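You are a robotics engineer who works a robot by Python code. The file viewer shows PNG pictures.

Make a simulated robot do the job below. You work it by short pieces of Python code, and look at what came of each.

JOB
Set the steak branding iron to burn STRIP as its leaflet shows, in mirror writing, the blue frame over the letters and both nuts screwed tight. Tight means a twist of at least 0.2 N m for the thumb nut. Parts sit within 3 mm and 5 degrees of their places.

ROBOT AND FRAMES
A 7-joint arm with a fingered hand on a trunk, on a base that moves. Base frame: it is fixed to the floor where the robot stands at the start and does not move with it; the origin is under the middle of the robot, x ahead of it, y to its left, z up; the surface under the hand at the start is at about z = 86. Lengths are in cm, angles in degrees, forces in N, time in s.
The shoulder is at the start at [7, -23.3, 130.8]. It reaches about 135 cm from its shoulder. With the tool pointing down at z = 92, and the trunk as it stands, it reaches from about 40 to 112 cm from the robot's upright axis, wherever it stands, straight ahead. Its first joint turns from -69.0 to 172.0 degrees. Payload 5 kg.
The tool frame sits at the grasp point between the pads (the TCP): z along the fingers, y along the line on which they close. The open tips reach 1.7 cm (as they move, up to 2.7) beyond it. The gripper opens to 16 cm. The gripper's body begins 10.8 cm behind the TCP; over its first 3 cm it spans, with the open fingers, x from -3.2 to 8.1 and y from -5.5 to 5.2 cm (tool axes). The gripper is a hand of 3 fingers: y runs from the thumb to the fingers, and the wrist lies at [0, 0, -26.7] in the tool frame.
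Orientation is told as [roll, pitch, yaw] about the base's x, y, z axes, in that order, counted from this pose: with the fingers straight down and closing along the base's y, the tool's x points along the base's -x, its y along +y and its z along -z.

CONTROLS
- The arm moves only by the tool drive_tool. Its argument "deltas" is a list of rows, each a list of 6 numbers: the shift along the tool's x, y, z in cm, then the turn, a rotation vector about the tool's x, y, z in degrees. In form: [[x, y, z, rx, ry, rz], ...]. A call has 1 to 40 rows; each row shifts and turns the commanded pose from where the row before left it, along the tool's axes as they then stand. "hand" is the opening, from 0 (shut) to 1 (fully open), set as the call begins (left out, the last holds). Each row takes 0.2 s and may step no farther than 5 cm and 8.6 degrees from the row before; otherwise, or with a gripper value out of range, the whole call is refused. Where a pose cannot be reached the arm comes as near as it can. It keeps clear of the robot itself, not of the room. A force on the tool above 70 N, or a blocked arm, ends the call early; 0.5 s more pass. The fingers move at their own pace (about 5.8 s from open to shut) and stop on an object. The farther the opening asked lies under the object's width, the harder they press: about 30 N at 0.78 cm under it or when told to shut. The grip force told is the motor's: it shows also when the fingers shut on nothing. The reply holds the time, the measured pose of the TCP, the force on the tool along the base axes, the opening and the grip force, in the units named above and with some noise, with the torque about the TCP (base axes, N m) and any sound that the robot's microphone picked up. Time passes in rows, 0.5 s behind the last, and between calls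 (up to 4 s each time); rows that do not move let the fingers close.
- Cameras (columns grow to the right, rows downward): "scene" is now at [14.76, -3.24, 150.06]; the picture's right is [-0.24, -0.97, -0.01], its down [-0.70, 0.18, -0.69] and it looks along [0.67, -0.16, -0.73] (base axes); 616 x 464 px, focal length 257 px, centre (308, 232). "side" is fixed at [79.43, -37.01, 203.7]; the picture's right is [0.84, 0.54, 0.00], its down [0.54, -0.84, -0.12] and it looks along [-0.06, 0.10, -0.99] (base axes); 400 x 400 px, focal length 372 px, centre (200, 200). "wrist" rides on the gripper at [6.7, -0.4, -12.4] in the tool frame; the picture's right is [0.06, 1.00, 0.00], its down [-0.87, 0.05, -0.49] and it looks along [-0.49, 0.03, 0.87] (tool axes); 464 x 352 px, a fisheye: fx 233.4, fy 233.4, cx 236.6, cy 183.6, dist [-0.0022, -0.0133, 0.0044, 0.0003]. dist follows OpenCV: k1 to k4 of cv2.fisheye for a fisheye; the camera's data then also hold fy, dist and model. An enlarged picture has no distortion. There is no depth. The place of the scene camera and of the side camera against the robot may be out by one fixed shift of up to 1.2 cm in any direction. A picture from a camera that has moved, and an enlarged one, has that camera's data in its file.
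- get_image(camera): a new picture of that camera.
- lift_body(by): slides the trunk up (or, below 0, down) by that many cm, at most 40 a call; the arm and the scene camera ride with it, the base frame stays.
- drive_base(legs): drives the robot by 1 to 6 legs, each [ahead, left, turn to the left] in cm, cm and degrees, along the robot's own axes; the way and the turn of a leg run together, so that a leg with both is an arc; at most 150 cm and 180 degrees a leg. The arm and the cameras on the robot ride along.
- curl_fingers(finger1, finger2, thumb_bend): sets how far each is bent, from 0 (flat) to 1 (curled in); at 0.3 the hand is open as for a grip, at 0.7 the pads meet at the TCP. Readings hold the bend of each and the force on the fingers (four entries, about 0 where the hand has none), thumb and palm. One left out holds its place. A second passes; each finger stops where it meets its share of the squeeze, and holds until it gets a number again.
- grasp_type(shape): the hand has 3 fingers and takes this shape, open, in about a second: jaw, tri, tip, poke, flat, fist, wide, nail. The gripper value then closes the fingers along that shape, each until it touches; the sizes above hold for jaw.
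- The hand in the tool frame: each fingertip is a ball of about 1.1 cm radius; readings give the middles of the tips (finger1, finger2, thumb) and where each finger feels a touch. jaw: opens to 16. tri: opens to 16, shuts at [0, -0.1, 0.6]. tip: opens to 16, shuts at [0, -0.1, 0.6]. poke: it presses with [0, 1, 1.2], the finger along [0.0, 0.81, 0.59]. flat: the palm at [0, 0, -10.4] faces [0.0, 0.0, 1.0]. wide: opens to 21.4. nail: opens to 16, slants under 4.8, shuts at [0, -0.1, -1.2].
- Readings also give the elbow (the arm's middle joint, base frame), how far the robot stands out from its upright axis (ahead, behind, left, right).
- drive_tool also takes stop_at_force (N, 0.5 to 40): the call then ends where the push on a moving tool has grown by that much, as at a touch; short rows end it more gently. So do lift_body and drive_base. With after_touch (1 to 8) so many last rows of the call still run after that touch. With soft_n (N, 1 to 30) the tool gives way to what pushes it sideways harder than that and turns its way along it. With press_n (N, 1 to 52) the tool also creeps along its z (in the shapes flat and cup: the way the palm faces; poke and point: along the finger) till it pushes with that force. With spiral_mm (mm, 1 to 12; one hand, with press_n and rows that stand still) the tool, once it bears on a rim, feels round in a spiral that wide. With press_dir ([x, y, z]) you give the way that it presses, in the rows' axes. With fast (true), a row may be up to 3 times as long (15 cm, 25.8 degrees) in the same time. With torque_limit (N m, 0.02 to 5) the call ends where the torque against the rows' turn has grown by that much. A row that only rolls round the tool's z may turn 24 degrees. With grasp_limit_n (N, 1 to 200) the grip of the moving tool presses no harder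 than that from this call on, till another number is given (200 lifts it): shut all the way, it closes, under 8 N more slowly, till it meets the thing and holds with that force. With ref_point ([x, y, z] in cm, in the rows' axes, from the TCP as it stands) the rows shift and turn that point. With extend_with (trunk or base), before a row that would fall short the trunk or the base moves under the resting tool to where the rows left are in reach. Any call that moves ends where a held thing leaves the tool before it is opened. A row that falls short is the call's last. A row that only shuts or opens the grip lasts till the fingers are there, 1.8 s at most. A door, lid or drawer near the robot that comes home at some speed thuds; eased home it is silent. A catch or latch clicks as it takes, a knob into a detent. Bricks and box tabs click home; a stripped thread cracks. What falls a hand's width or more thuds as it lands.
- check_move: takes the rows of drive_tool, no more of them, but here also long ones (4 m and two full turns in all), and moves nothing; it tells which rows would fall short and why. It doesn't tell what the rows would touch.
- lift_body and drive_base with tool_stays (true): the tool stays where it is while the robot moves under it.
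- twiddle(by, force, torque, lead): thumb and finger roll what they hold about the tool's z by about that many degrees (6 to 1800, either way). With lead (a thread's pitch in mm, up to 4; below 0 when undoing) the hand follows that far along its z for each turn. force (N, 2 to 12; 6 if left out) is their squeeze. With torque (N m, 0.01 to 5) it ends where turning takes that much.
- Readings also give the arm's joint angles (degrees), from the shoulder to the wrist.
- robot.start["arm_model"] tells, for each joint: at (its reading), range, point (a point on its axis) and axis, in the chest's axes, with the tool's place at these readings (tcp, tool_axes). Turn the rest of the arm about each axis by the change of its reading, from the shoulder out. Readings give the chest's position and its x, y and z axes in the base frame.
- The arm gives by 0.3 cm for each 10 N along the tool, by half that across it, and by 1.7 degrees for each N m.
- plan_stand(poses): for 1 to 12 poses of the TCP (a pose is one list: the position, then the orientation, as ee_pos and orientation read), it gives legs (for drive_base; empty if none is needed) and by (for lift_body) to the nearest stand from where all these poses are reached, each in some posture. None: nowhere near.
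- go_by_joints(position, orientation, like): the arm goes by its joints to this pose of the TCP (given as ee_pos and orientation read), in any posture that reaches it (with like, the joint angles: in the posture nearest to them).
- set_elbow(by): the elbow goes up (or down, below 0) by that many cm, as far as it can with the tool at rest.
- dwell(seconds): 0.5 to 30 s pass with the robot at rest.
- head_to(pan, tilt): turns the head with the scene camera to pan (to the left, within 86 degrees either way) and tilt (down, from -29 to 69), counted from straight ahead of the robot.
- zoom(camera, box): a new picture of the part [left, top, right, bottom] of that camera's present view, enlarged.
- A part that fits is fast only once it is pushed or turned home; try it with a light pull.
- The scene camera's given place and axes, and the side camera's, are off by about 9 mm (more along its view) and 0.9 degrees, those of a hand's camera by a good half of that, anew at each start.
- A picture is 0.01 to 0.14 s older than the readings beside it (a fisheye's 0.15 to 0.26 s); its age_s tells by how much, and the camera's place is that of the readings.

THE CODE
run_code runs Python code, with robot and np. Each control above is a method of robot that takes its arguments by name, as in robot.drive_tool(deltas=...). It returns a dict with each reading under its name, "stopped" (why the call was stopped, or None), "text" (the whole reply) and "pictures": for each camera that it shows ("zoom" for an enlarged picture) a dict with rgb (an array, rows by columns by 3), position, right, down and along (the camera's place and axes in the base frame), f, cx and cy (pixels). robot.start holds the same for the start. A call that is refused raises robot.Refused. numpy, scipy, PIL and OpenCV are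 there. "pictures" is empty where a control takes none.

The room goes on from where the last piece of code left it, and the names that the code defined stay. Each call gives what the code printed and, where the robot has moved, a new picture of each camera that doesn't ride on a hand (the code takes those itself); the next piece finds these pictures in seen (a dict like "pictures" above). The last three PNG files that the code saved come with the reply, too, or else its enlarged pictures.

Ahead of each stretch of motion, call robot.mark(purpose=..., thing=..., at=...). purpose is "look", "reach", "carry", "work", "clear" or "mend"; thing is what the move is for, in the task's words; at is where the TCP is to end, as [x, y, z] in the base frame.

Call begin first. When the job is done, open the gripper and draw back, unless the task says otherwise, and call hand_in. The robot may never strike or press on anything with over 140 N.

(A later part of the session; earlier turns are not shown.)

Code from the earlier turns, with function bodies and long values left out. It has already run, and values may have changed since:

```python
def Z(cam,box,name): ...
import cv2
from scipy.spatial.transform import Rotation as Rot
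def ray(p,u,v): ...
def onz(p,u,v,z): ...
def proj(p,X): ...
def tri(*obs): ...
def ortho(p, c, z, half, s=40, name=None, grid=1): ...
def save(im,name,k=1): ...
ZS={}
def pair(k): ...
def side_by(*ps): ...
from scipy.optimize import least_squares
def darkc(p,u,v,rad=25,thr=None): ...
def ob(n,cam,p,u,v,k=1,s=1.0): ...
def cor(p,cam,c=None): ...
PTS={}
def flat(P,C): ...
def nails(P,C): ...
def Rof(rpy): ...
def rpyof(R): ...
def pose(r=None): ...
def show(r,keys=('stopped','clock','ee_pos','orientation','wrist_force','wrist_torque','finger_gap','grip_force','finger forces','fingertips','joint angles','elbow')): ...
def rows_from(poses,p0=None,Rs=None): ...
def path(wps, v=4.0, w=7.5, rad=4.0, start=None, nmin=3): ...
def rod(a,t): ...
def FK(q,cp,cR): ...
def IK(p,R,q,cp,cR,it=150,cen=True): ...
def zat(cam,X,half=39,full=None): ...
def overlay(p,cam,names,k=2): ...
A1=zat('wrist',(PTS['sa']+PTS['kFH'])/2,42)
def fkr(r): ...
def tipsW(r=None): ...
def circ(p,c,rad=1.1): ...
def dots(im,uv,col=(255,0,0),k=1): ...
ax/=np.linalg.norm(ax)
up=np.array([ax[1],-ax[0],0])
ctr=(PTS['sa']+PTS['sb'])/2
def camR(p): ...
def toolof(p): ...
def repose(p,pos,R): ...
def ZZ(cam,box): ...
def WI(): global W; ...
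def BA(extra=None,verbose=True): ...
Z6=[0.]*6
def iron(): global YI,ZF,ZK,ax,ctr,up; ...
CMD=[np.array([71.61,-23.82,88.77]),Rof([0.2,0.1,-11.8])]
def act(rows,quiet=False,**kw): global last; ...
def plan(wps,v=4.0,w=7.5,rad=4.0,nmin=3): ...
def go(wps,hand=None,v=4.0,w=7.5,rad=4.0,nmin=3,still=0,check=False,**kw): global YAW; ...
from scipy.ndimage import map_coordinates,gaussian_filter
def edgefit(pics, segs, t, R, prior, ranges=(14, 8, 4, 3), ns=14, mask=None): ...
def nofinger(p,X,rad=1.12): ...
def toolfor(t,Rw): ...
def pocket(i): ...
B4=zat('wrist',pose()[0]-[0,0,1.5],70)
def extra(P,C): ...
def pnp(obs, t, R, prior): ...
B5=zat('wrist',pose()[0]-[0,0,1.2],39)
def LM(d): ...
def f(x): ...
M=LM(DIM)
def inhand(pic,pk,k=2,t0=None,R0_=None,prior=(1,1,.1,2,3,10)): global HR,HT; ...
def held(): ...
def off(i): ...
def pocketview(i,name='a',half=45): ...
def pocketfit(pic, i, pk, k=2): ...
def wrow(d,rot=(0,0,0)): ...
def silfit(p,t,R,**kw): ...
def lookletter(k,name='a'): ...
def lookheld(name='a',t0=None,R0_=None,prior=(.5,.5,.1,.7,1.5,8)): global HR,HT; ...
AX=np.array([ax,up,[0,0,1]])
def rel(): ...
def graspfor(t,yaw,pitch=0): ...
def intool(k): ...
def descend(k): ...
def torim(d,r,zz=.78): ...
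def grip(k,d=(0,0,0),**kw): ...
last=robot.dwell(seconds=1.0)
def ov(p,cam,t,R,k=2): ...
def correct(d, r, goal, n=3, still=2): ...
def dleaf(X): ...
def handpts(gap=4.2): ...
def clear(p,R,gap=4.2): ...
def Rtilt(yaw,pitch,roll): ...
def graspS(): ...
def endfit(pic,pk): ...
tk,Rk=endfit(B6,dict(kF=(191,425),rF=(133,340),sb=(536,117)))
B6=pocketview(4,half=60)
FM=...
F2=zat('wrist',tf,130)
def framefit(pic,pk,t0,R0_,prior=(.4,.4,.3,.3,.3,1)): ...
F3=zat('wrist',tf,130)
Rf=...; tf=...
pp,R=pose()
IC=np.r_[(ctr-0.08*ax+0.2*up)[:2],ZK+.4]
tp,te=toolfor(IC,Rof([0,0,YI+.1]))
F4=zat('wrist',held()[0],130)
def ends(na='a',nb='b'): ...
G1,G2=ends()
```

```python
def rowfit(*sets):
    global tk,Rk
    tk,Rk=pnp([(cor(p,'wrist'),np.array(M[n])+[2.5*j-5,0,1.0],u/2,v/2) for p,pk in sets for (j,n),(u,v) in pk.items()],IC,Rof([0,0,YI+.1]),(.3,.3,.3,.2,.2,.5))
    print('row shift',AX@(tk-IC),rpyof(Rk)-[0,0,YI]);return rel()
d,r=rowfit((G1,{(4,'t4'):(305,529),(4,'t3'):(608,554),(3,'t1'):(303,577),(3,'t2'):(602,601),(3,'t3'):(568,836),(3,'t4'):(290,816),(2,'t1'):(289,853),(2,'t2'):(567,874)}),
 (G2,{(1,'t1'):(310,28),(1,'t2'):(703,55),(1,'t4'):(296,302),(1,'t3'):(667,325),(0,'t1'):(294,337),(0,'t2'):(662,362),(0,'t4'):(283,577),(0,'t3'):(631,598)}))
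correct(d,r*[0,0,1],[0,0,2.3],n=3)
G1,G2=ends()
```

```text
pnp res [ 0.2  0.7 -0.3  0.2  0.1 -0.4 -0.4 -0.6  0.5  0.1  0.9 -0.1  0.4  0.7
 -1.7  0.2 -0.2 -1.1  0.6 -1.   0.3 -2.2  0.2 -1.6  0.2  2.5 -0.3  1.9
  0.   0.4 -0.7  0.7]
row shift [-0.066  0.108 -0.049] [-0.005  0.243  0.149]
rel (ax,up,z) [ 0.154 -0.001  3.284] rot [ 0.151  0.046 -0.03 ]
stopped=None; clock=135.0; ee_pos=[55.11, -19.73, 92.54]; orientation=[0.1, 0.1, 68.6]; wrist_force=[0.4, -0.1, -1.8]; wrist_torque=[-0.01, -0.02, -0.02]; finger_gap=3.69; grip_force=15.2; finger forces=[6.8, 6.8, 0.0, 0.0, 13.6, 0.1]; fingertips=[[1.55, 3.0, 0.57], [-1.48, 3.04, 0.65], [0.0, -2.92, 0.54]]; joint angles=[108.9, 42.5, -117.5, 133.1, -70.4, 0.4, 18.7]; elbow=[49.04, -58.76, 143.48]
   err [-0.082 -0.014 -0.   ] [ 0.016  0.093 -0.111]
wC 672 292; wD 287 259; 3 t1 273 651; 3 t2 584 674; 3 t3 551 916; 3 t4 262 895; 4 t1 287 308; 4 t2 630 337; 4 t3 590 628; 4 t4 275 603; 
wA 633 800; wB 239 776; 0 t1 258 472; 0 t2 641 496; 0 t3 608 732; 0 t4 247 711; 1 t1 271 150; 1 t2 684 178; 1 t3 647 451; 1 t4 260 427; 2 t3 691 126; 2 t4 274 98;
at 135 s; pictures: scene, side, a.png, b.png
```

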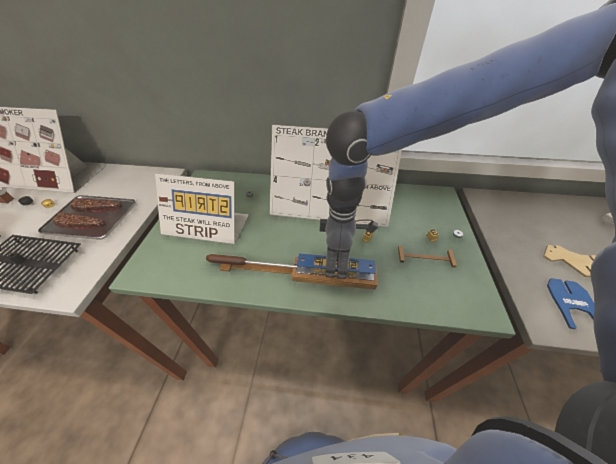

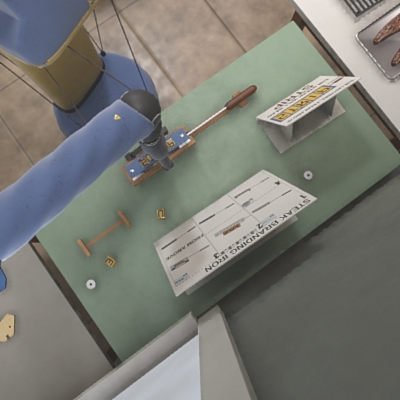

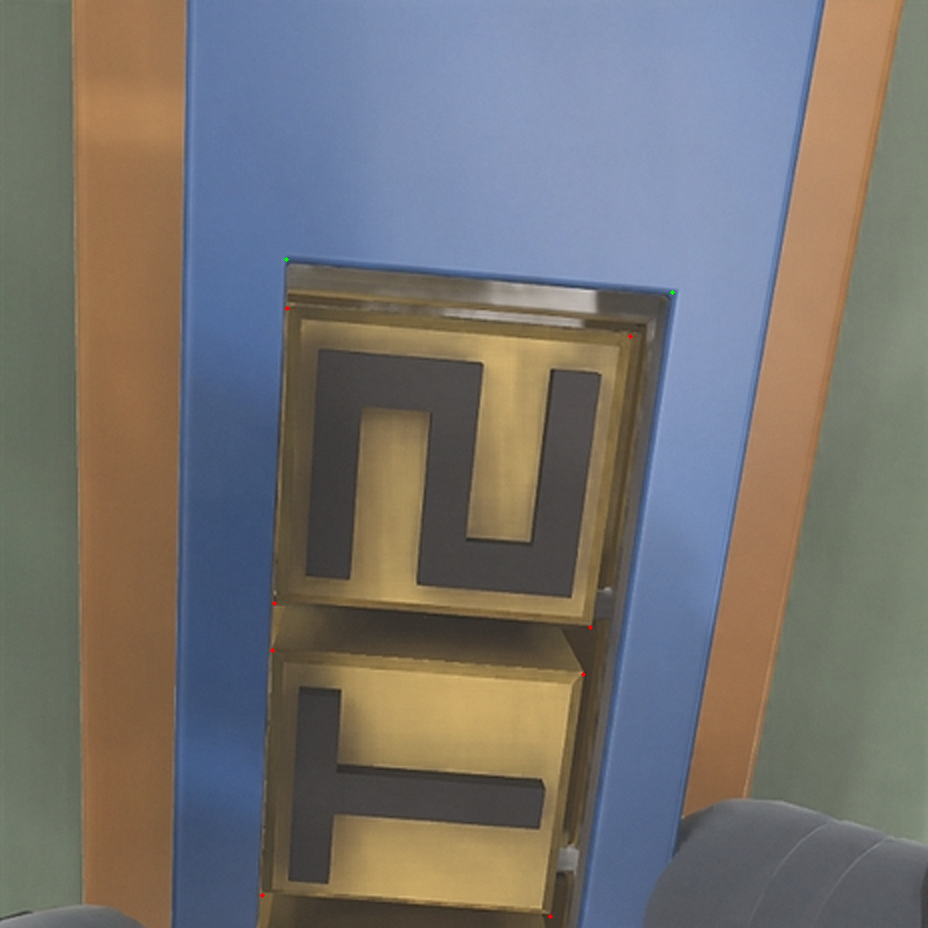

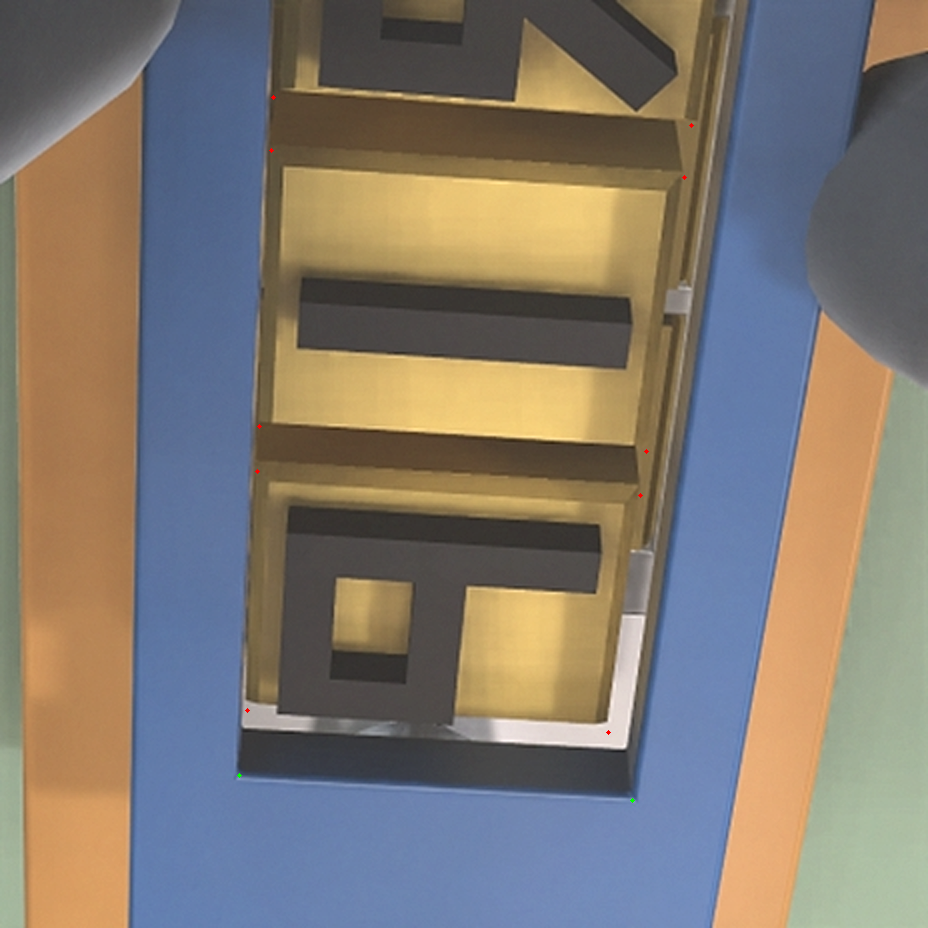

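```python
d,r=rowfit((G1,{(4,'t1'):(288,306),(4,'t2'):(630,335),(4,'t4'):(276,603),(4,'t3'):(591,627),(3,'t1'):(273,650),(3,'t2'):(584,674),(3,'t3'):(551,914),(3,'t4'):(262,893)}),
 (G2,{(1,'t1'):(271,148),(1,'t2'):(683,173),(1,'t4'):(260,423),(0,'t1'):(257,461),(0,'t2'):(639,486),(0,'t4'):(246,701),(0,'t3'):(607,723)}))
act([wrow(-ax*d[0]*.7-up*d[1]*.8),Z6,Z6])
G1,G2=ends()
```

```text
pnp res [ 0.1  0.7  0.3  0.6 -0.4 -0.4 -0.5 -0.1  0.1 -0.5 -0.2 -0.4 -0.4 -0.1
  0.2 -0.   0.3 -1.6  0.  -0.3 -0.3 -1.6  0.3  1.8  0.   1.3  0.5  0.5
 -0.3  0.2]
row shift [-0.013  0.004 -0.053] [-0.086  0.299  0.033]
rel (ax,up,z) [-0.184 -0.075  2.369] rot [ 0.326  0.064 -0.015]
stopped=None; clock=135.7; ee_pos=[55.27, -19.58, 92.5]; orientation=[0.0, 0.1, 68.7]; wrist_force=[0.4, 0.0, -2.2]; wrist_torque=[0.0, -0.01, 0.01]; finger_gap=3.69; grip_force=15.2; finger forces=[6.8, 6.8, 0.1, 0.0, 13.6, 0.0]; fingertips=[[1.55, 3.0, 0.57], [-1.48, 3.04, 0.65], [0.0, -2.92, 0.54]]; joint angles=[108.9, 42.4, -117.4, 132.9, -70.4, 0.5, 18.6]; elbow=[48.94, -58.7, 143.47]
   err [-0.025  0.039 -0.04 ] [-0.02   0.    -0.011]
wC 670 287; wD 284 254; 2 t1 269 911; 3 t1 283 622; 3 t2 598 647; 3 t3 563 893; 3 t4 271 871; 4 t1 300 273; 4 t2 647 303; 4 t3 605 600; 4 t4 286 574; 
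wA 628 804; wB 235 780; 0 t1 267 456; 0 t2 652 481; 0 t3 618 720; 0 t4 255 697; 1 t1 283 131; 1 t2 698 160; 1 t3 659 436; 1 t4 269 411; 2 t3 706 107; 2 t4 285 78;
at 136 s; pictures: scene, side, a.png, b.png
```

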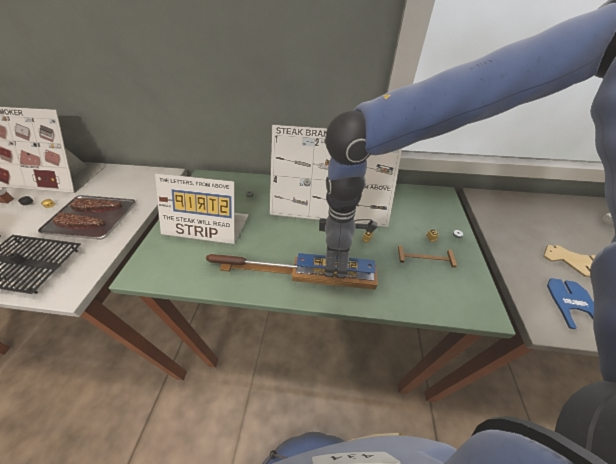

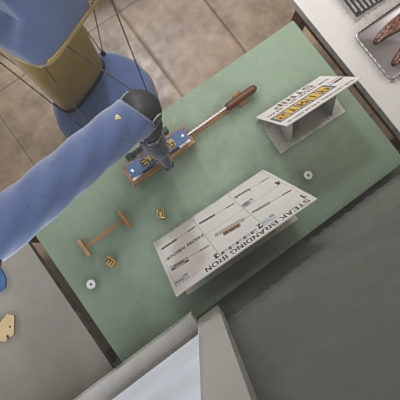

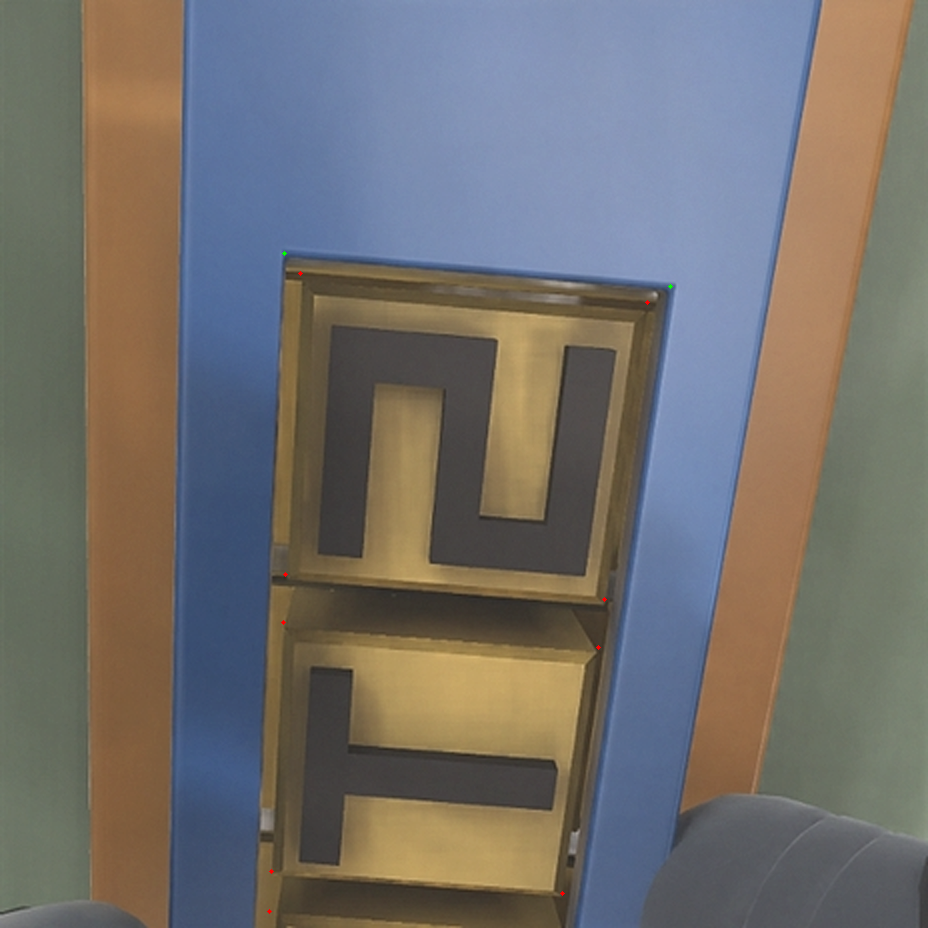

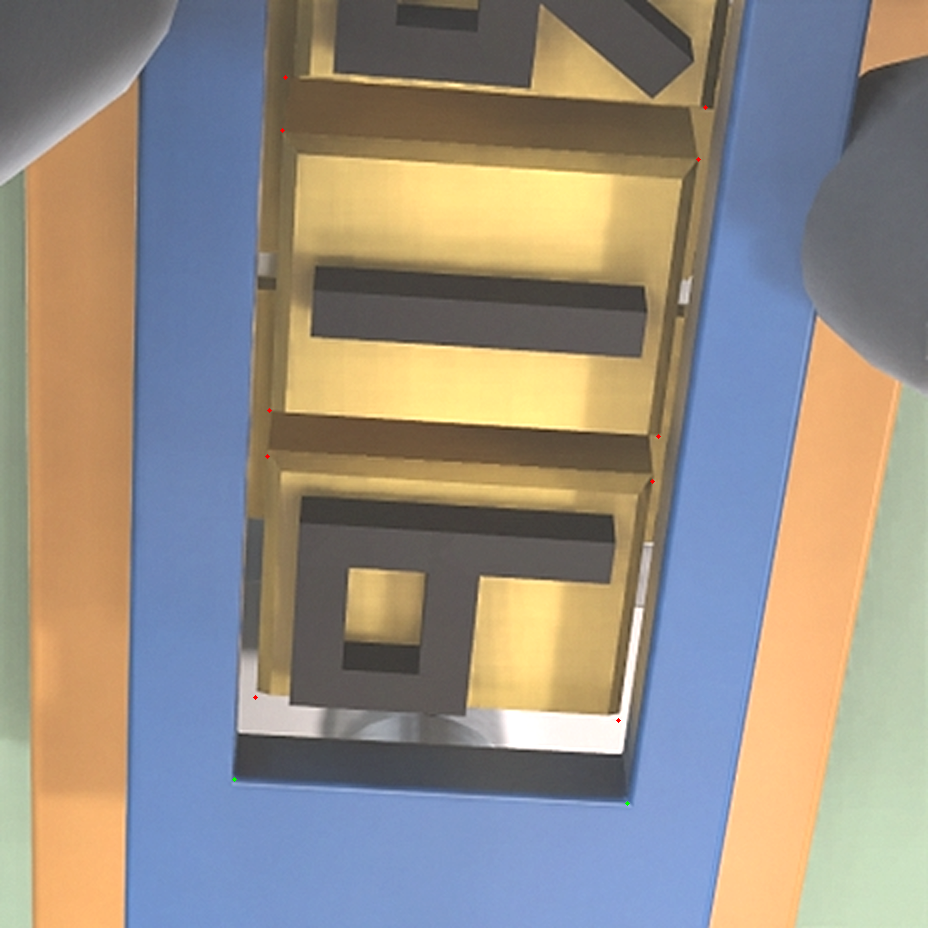

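```python
act([wrow(-0.03*up+[0,0,-.08])]+[wrow([0,0,-.12])]*6+[wrow([0,0,-.2])]*7+[wrow([0,0,-.12])]*4,stop_at_force=6)
print(held()[0]-IC)
G1,G2=ends()
save(side_by(zat('side',ctr+[0,0,1],40),zat('scene',ctr+[0,0,1],50)),'c',1.3)
```

```text
stopped=stopped in row 15: the force on the tool changed by as much as was asked; the commanded pose now lies on the row's line, as far along as the tool got; clock=139.2; ee_pos=[55.15, -19.51, 90.69]; orientation=[0.0, 0.1, 68.7]; wrist_force=[-0.5, 0.2, -0.9]; wrist_torque=[0.0, 0.02, -0.02]; finger_gap=3.73; grip_force=15.2; finger forces=[7.4, 7.9, 0.0, 0.1, 14.4, 0.0]; fingertips=[[1.55, 2.94, 0.53], [-1.45, 2.94, 0.6], [0.04, -3.02, 0.5]]; joint angles=[107.3, 42.0, -118.4, 132.3, -69.5, -1.5, 18.3]; elbow=[49.55, -58.15, 142.16]
   err [0. 0. 0.] [0. 0. 0.]
[-0.098  0.063  0.465]
wC 661 269; wD 272 236; 3 t1 239 650; 3 t2 601 679; 4 t1 255 248; 4 t2 659 283; 4 t3 609 625; 4 t4 241 596; 
wA 616 783; wB 223 758; 0 t1 211 610; 0 t2 637 637; 0 t3 600 888; 0 t4 201 864; 1 t1 225 263; 1 t2 688 295; 1 t3 644 590; 1 t4 213 562; 2 t3 697 238; 2 t4 227 206;
at 139 s; pictures: scene, side, a.png, b.png, c.png
```

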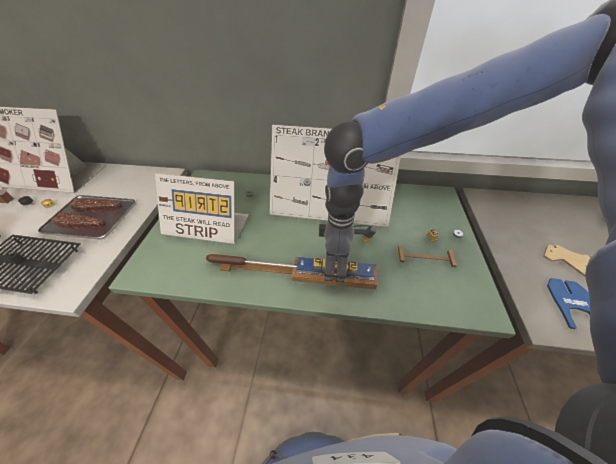

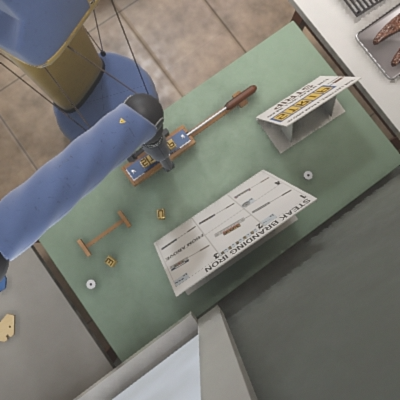

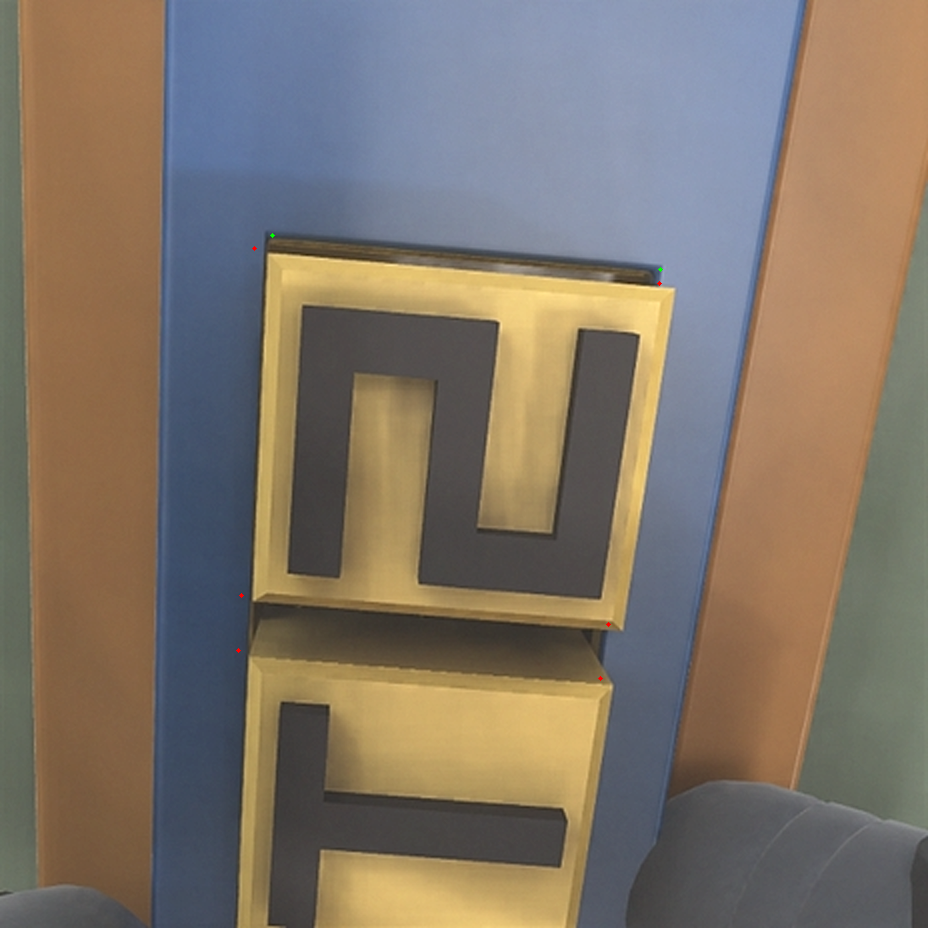

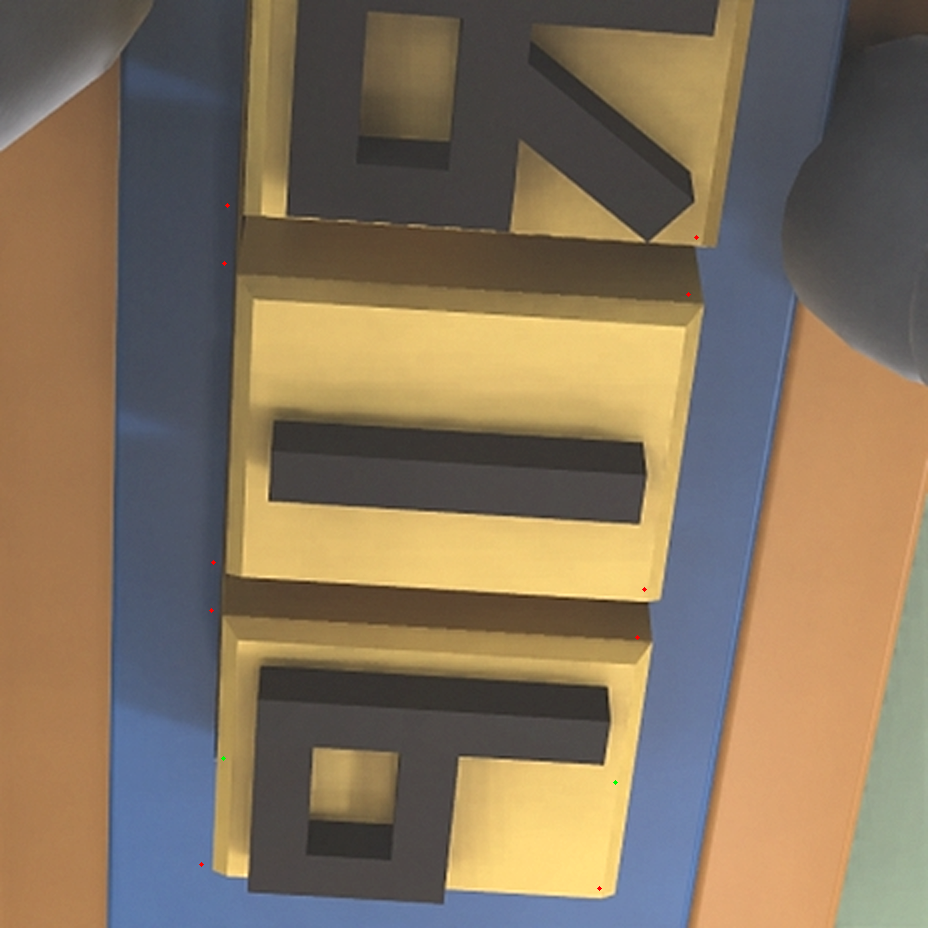

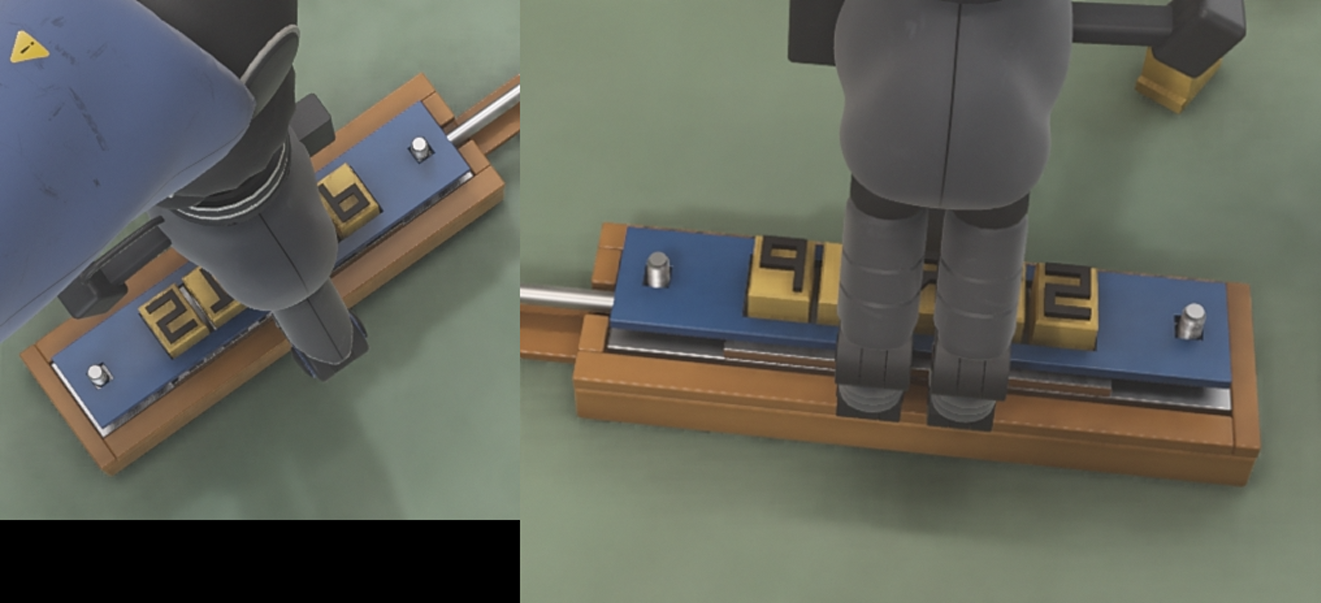

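```python
robot.mark(purpose='clear',thing='blue frame',at=[float(x) for x in CMD[0]+[0,0,6]])
act([wrow([0,0,.08]),wrow([0,0,.12]),Z6],hand=5.2/16)
save(side_by(zat('side',ctr+[0,0,1],40),zat('scene',ctr+[0,0,1],50)),'c',1.3)
print(PTS['n1'],PTS['n2'])
N1=zat('scene',PTS['n1'],26);save(N1['rgb'],'a',1.5)
q=cor(ZS['n1'][1],'side');print(np.linalg.norm(onz(q,146,203,87.47)-onz(q,253,203,87.47)),np.linalg.norm(onz(q,182,203,87.47)-onz(q,216,203,87.47)))
```

```text
stopped=None; clock=140.9; ee_pos=[55.26, -19.52, 90.75]; orientation=[0.0, 0.1, 68.6]; wrist_force=[0.1, 0.5, -0.3]; wrist_torque=[-0.02, -0.02, 0.0]; finger_gap=5.18; grip_force=0.0; finger forces=[0.1, 0.0, 0.1, 0.0, 0.1, 0.0]; fingertips=[[1.56, 3.55, 0.5], [-1.45, 3.63, 0.57], [-0.02, -3.8, 0.54]]; joint angles=[107.4, 42.1, -118.3, 132.3, -69.6, -1.4, 18.2]; elbow=[49.32, -58.56, 142.33]
   err [ 0.11 -0.01 -0.14] [-0.  -0.  -0.1]
[ 59.529 -64.078  87.46 ] [98.471  0.913 87.473]
2.767326096326209 0.8793348818961804
at 141 s; pictures: scene, side, c.png, a.png
```

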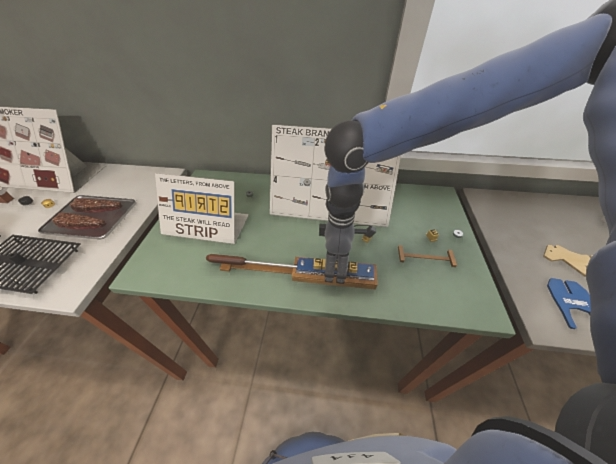

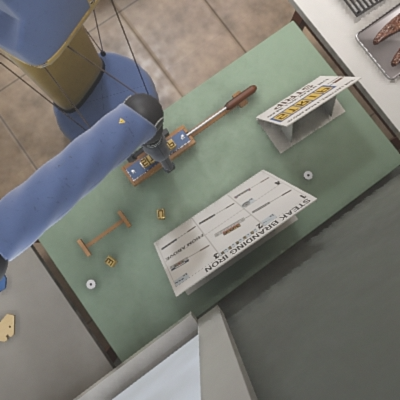

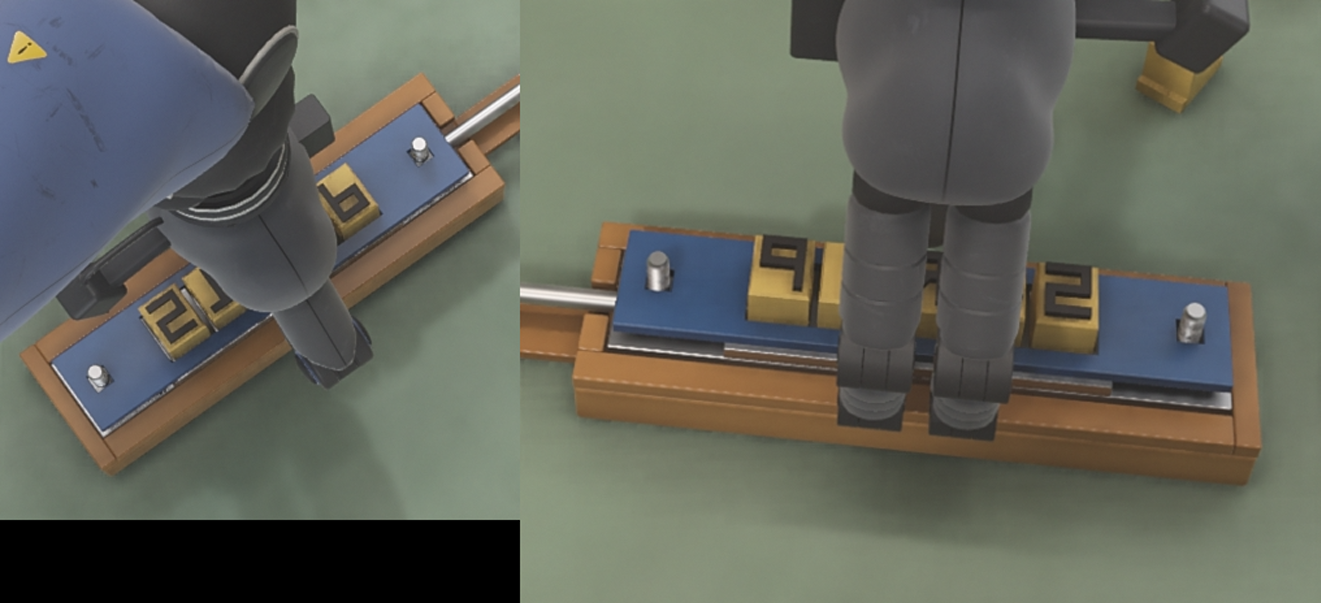

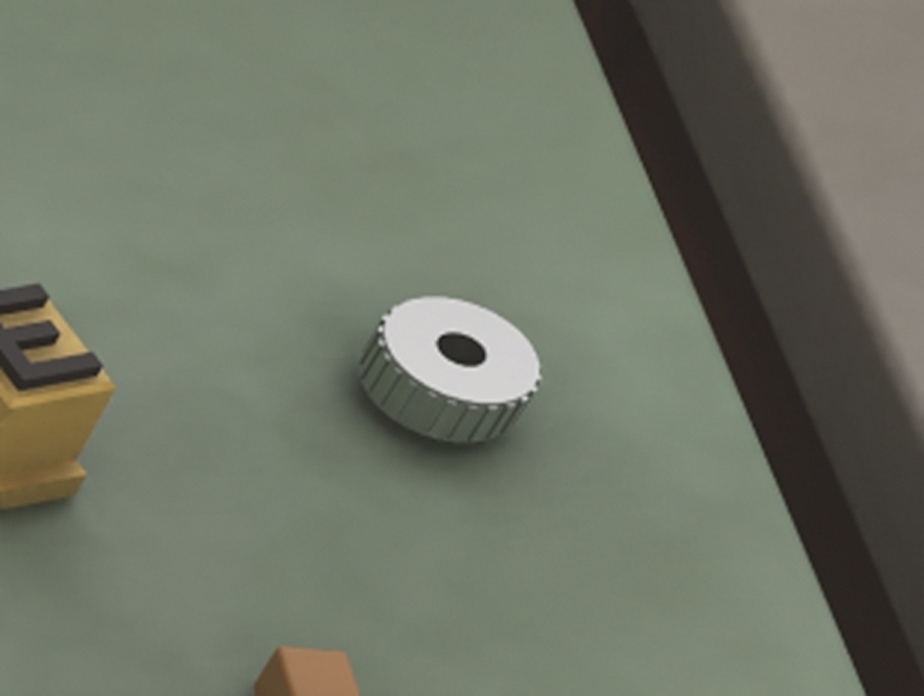

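```python
K1=zat('scene',PTS['sa']-[0,0,1],26);K2=zat('side',PTS['sa']-[0,0,1],17);K3=zat('scene',PTS['sb']-[0,0,1],26);K4=zat('side',PTS['sb']-[0,0,1],17)
save(np.vstack([side_by(K1,K2),side_by(K3,K4)]),'a')
save(side_by(B5['rgb'][330:464,110:250],A1['rgb'][210:310,190:300],B6['rgb'][0:130,180:320]),'b',3.5)
save(zat('wrist',PTS['sb'],39)['rgb'],'c',2)
```

```text
at 141 s; pictures: a.png, b.png, c.png
```

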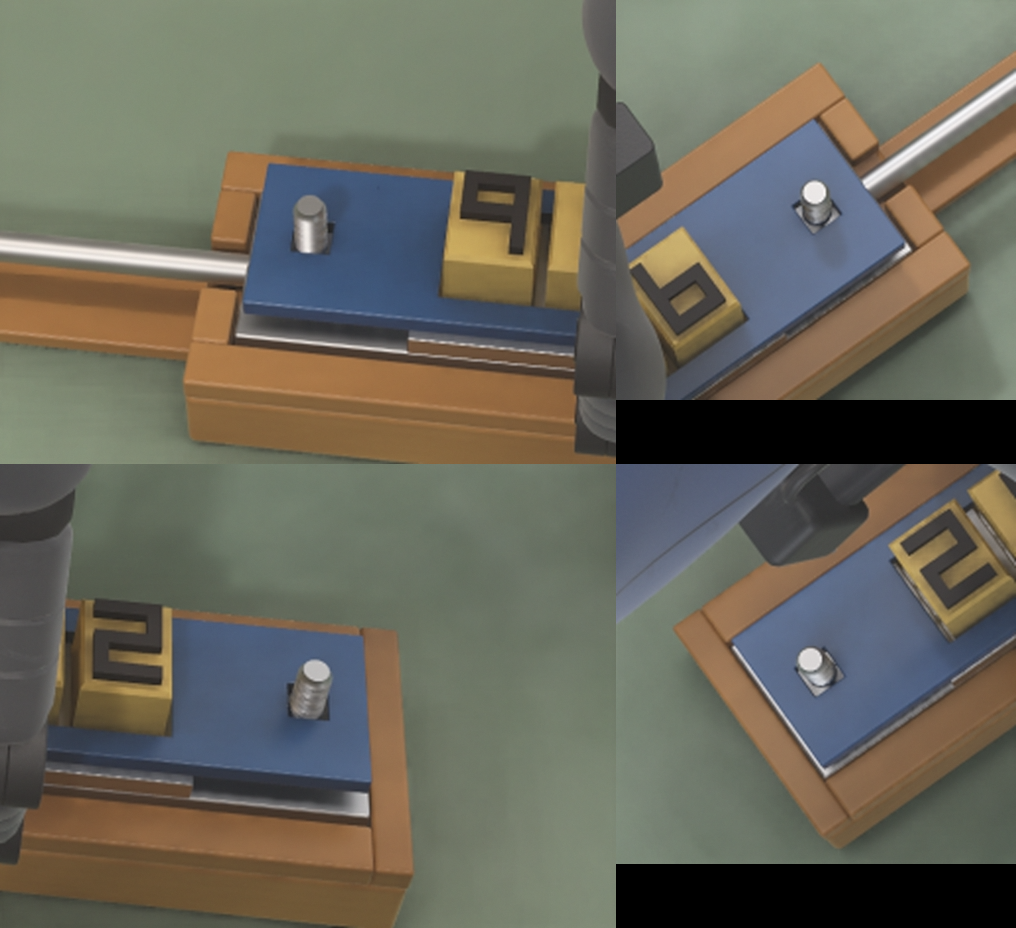

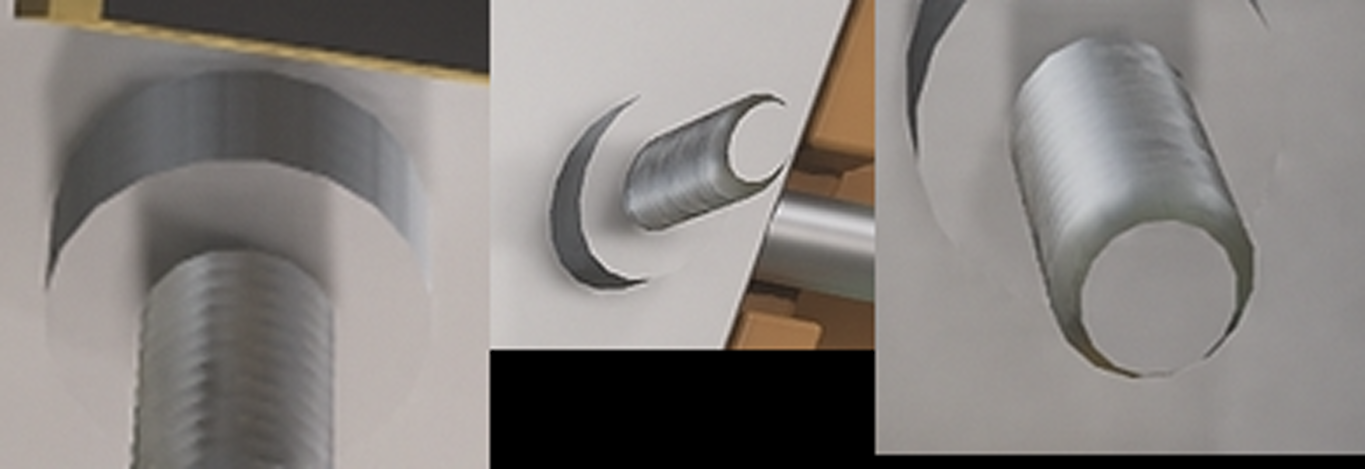

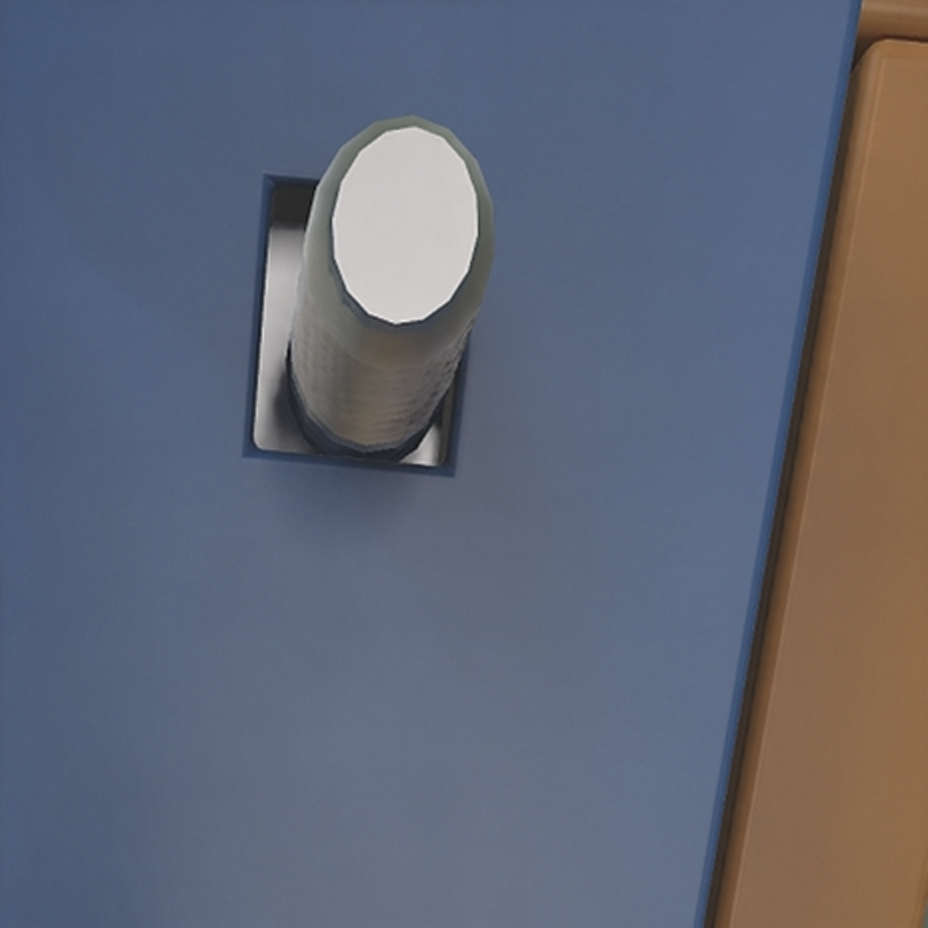

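```python
def t2(A,B,a,b): return tri((cor(A,'scene'),*a),(cor(B,'side'),*b))
for n,A,B,a,b in [('sa',K1,K2,(310,205),(198,192)),('fA',K1,K2,(243,304),(199,119)),('fB',K1,K2,(268,164),(288,243)),('sb',K3,K4,(317,206),(194,195)),('fC',K3,K4,(371,315),(117,177)),('fD',K3,K4,(363,172),(207,303)),('pNE',K3,K4,(368,352),(117,184))]:
    print(n,t2(A,B,a,b))
# collar height from the earlier wrist picture (front rim of the collar at its foot and at its top)
q=cor(B4,'wrist');X=onz(q,397/2,612/2,PTS['pFH'][2]);o,d_=ray(q,399/2,641/2);s=((X-o)@ax)/(d_@ax);print('collar top',o+d_*s,X)
# thread pitch from the bands
q=cor(B5,'wrist');zs=[]
for v in (275,440):
    o,d_=ray(q,110+200/3.5,330+v/3.5);s=((PTS['sa']-.38*ax-o)@ax)/(d_@ax);zs.append((o+d_*s)[2])
col=B5['rgb'][330+75:464,110+50:110+60].mean((1,2));col=col-gaussian_filter(col,4);F=np.abs(np.fft.rfft(col*np.hanning(len(col)),1024));k=F.argmax();print(zs,'period px',1024/k,'pitch',1024/k*(zs[1]-zs[0])/(165/3.5))
```

```text
sa (array([ 58.545, -10.76 ,  91.466]), [0.008170300717728137, 0.00817030071772351])
fA (array([57.196, -8.738, 89.98 ]), [0.02530444312155001, 0.025304443121557926])
fB (array([ 61.052, -10.285,  90.02 ]), [0.016887946630766357, 0.016887946630755393])
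sb (array([ 51.687, -28.233,  91.455]), [0.002520274174338362, 0.0025202741743430563])
fC (array([ 49.37 , -28.821,  90.07 ]), [0.0032095763467286727, 0.003209576346716067])
fD (array([ 53.203, -30.347,  90.003]), [0.010099871276074918, 0.010099871276066121])
pNE (array([ 49.139, -28.892,  88.808]), [0.0006364002146941728, 0.0006364002147072229])
collar top [ 58.414 -11.432  89.582] [ 58.454 -11.448  88.874]
[np.float64(89.88510532181606), np.float64(90.9703486932911)] period px 5.389473684210526 pitch 0.1240673761839413
at 141 s; pictures: none, as the robot has not moved
```

```python
SA=np.array([58.55,-10.76,91.46]);SB=np.array([51.70,-28.24,91.46])
n1=PTS['n1'].copy();yN=150;R=Rof([0,0,yN]);g=np.r_[n1[:2],88.0]-R[:,1]*.2
robot.mark(purpose='reach',thing='thumb nut',at=[float(x) for x in g]);YAW=68.6
go([(CMD[0]+[0,0,7],[0,0,YAW]),(g+[0,0,9],[0,0,yN]),(g+[0,0,2.5],[0,0,yN])],hand=4.0/16,still=2,rad=3,check=True)
def circfit(p,c,R,rads=(.44,1.385),prior=(1,1,.1,.5,.5,.01),ranges=(24,12,5,3),name='a'):
    th=np.linspace(0,2*np.pi,72,endpoint=False);U=np.stack([np.cos(th),np.sin(th),0*th],1)
    A=np.vstack([U*r for r in rads]);N=np.vstack([U*s for r,s in zip(rads,(-1,1))])
    g=gaussian_filter(p['rgb'].astype(float).mean(2),.8);x=np.zeros(6)
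    def T(x): return c+R@x[:3],R@Rot.from_rotvec(np.radians(x[3:])).as_matrix()
    for rg in ranges:
        tt,RR=T(x);X=A@RR.T+tt;uv=proj(p,X);n=proj(p,X+.01*N@RR.T)-uv;n/=np.linalg.norm(n,axis=1)[:,None]
        s=np.arange(-rg-1,rg+1.01,.25);P=uv[:,None]+n[:,None]*s[None,:,None]-.5;prof=map_coordinates(g,[P[...,1],P[...,0]],order=1,mode='nearest')
        gr=prof[:,:-8]-prof[:,8:];ss=s[4:-4];k=gr.argmax(1);ok=(gr.max(1)>4)&(np.abs(ss[k])<rg-.2)&nofinger(p,X,1.0)
        m=(uv+n*ss[k][:,None])[ok];nn=n[ok];w=np.ones(ok.sum())
        def res(x):
            tt,RR=T(x);return ((proj(p,A[ok]@RR.T+tt)-m)*nn).sum(1)
        for it in range(4):
            x=least_squares(lambda x:np.r_[res(x)*w*.3,x/np.array(prior)],x).x;w=1/np.sqrt(1+(res(x)/max(1,rg/5))**2)
    tt,RR=T(x);r=res(x);im=cv2.resize(p['rgb'],None,fx=2,fy=2,interpolation=cv2.INTER_CUBIC)
    for u,v in proj(p,np.vstack([A,U*1.385+[0,0,1.3]])@RR.T+tt)*2: cv2.circle(im,(int(u),int(v)),1,(255,0,0),-1)
    save(im,name);pp,Rt=pose();print('circ n',len(r),'inl',(np.abs(r)<1.2).sum(),tt,'axis',RR[:,2],'in tool',Rt.T@(tt-pp),Rt.T@RR[:,2]);return tt,RR
pn=zat('wrist',n1,45);tn,Rn=circfit(cor(pn,'wrist'),n1,Rof([0,0,yN]))
save(side_by(zat('side',ctr+[0,0,1],40),zat('scene',ctr+[0,0,1],50)),'c',1.3)
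```

```text
stopped=None; clock=144.8; ee_pos=[59.85, -64.09, 90.19]; orientation=[0.1, 0.0, 150.0]; wrist_force=[0.2, -0.3, 0.2]; wrist_torque=[-0.03, 0.01, 0.0]; finger_gap=4.02; grip_force=0.1; finger forces=[0.0, 0.0, 0.1, 0.1, 0.0, 0.0]; fingertips=[[1.48, 3.14, 0.64], [-1.52, 3.03, 0.58], [-0.06, -3.24, 0.43]]; joint angles=[120.1, 78.4, -130.8, 106.6, -77.7, 2.0, -123.6]; elbow=[20.38, -77.85, 135.5]
   err [ 0.221 -0.185 -0.31 ] [-0.087  0.05  -0.   ]
circ n 111 inl 85 [ 59.672 -64.07   87.383] axis [ 0.003 -0.001 -1.   ] in tool [-0.164  0.067  2.808] [ 0.003 -0.002  1.   ]
at 145 s; pictures: scene, side, a.png, c.png
```

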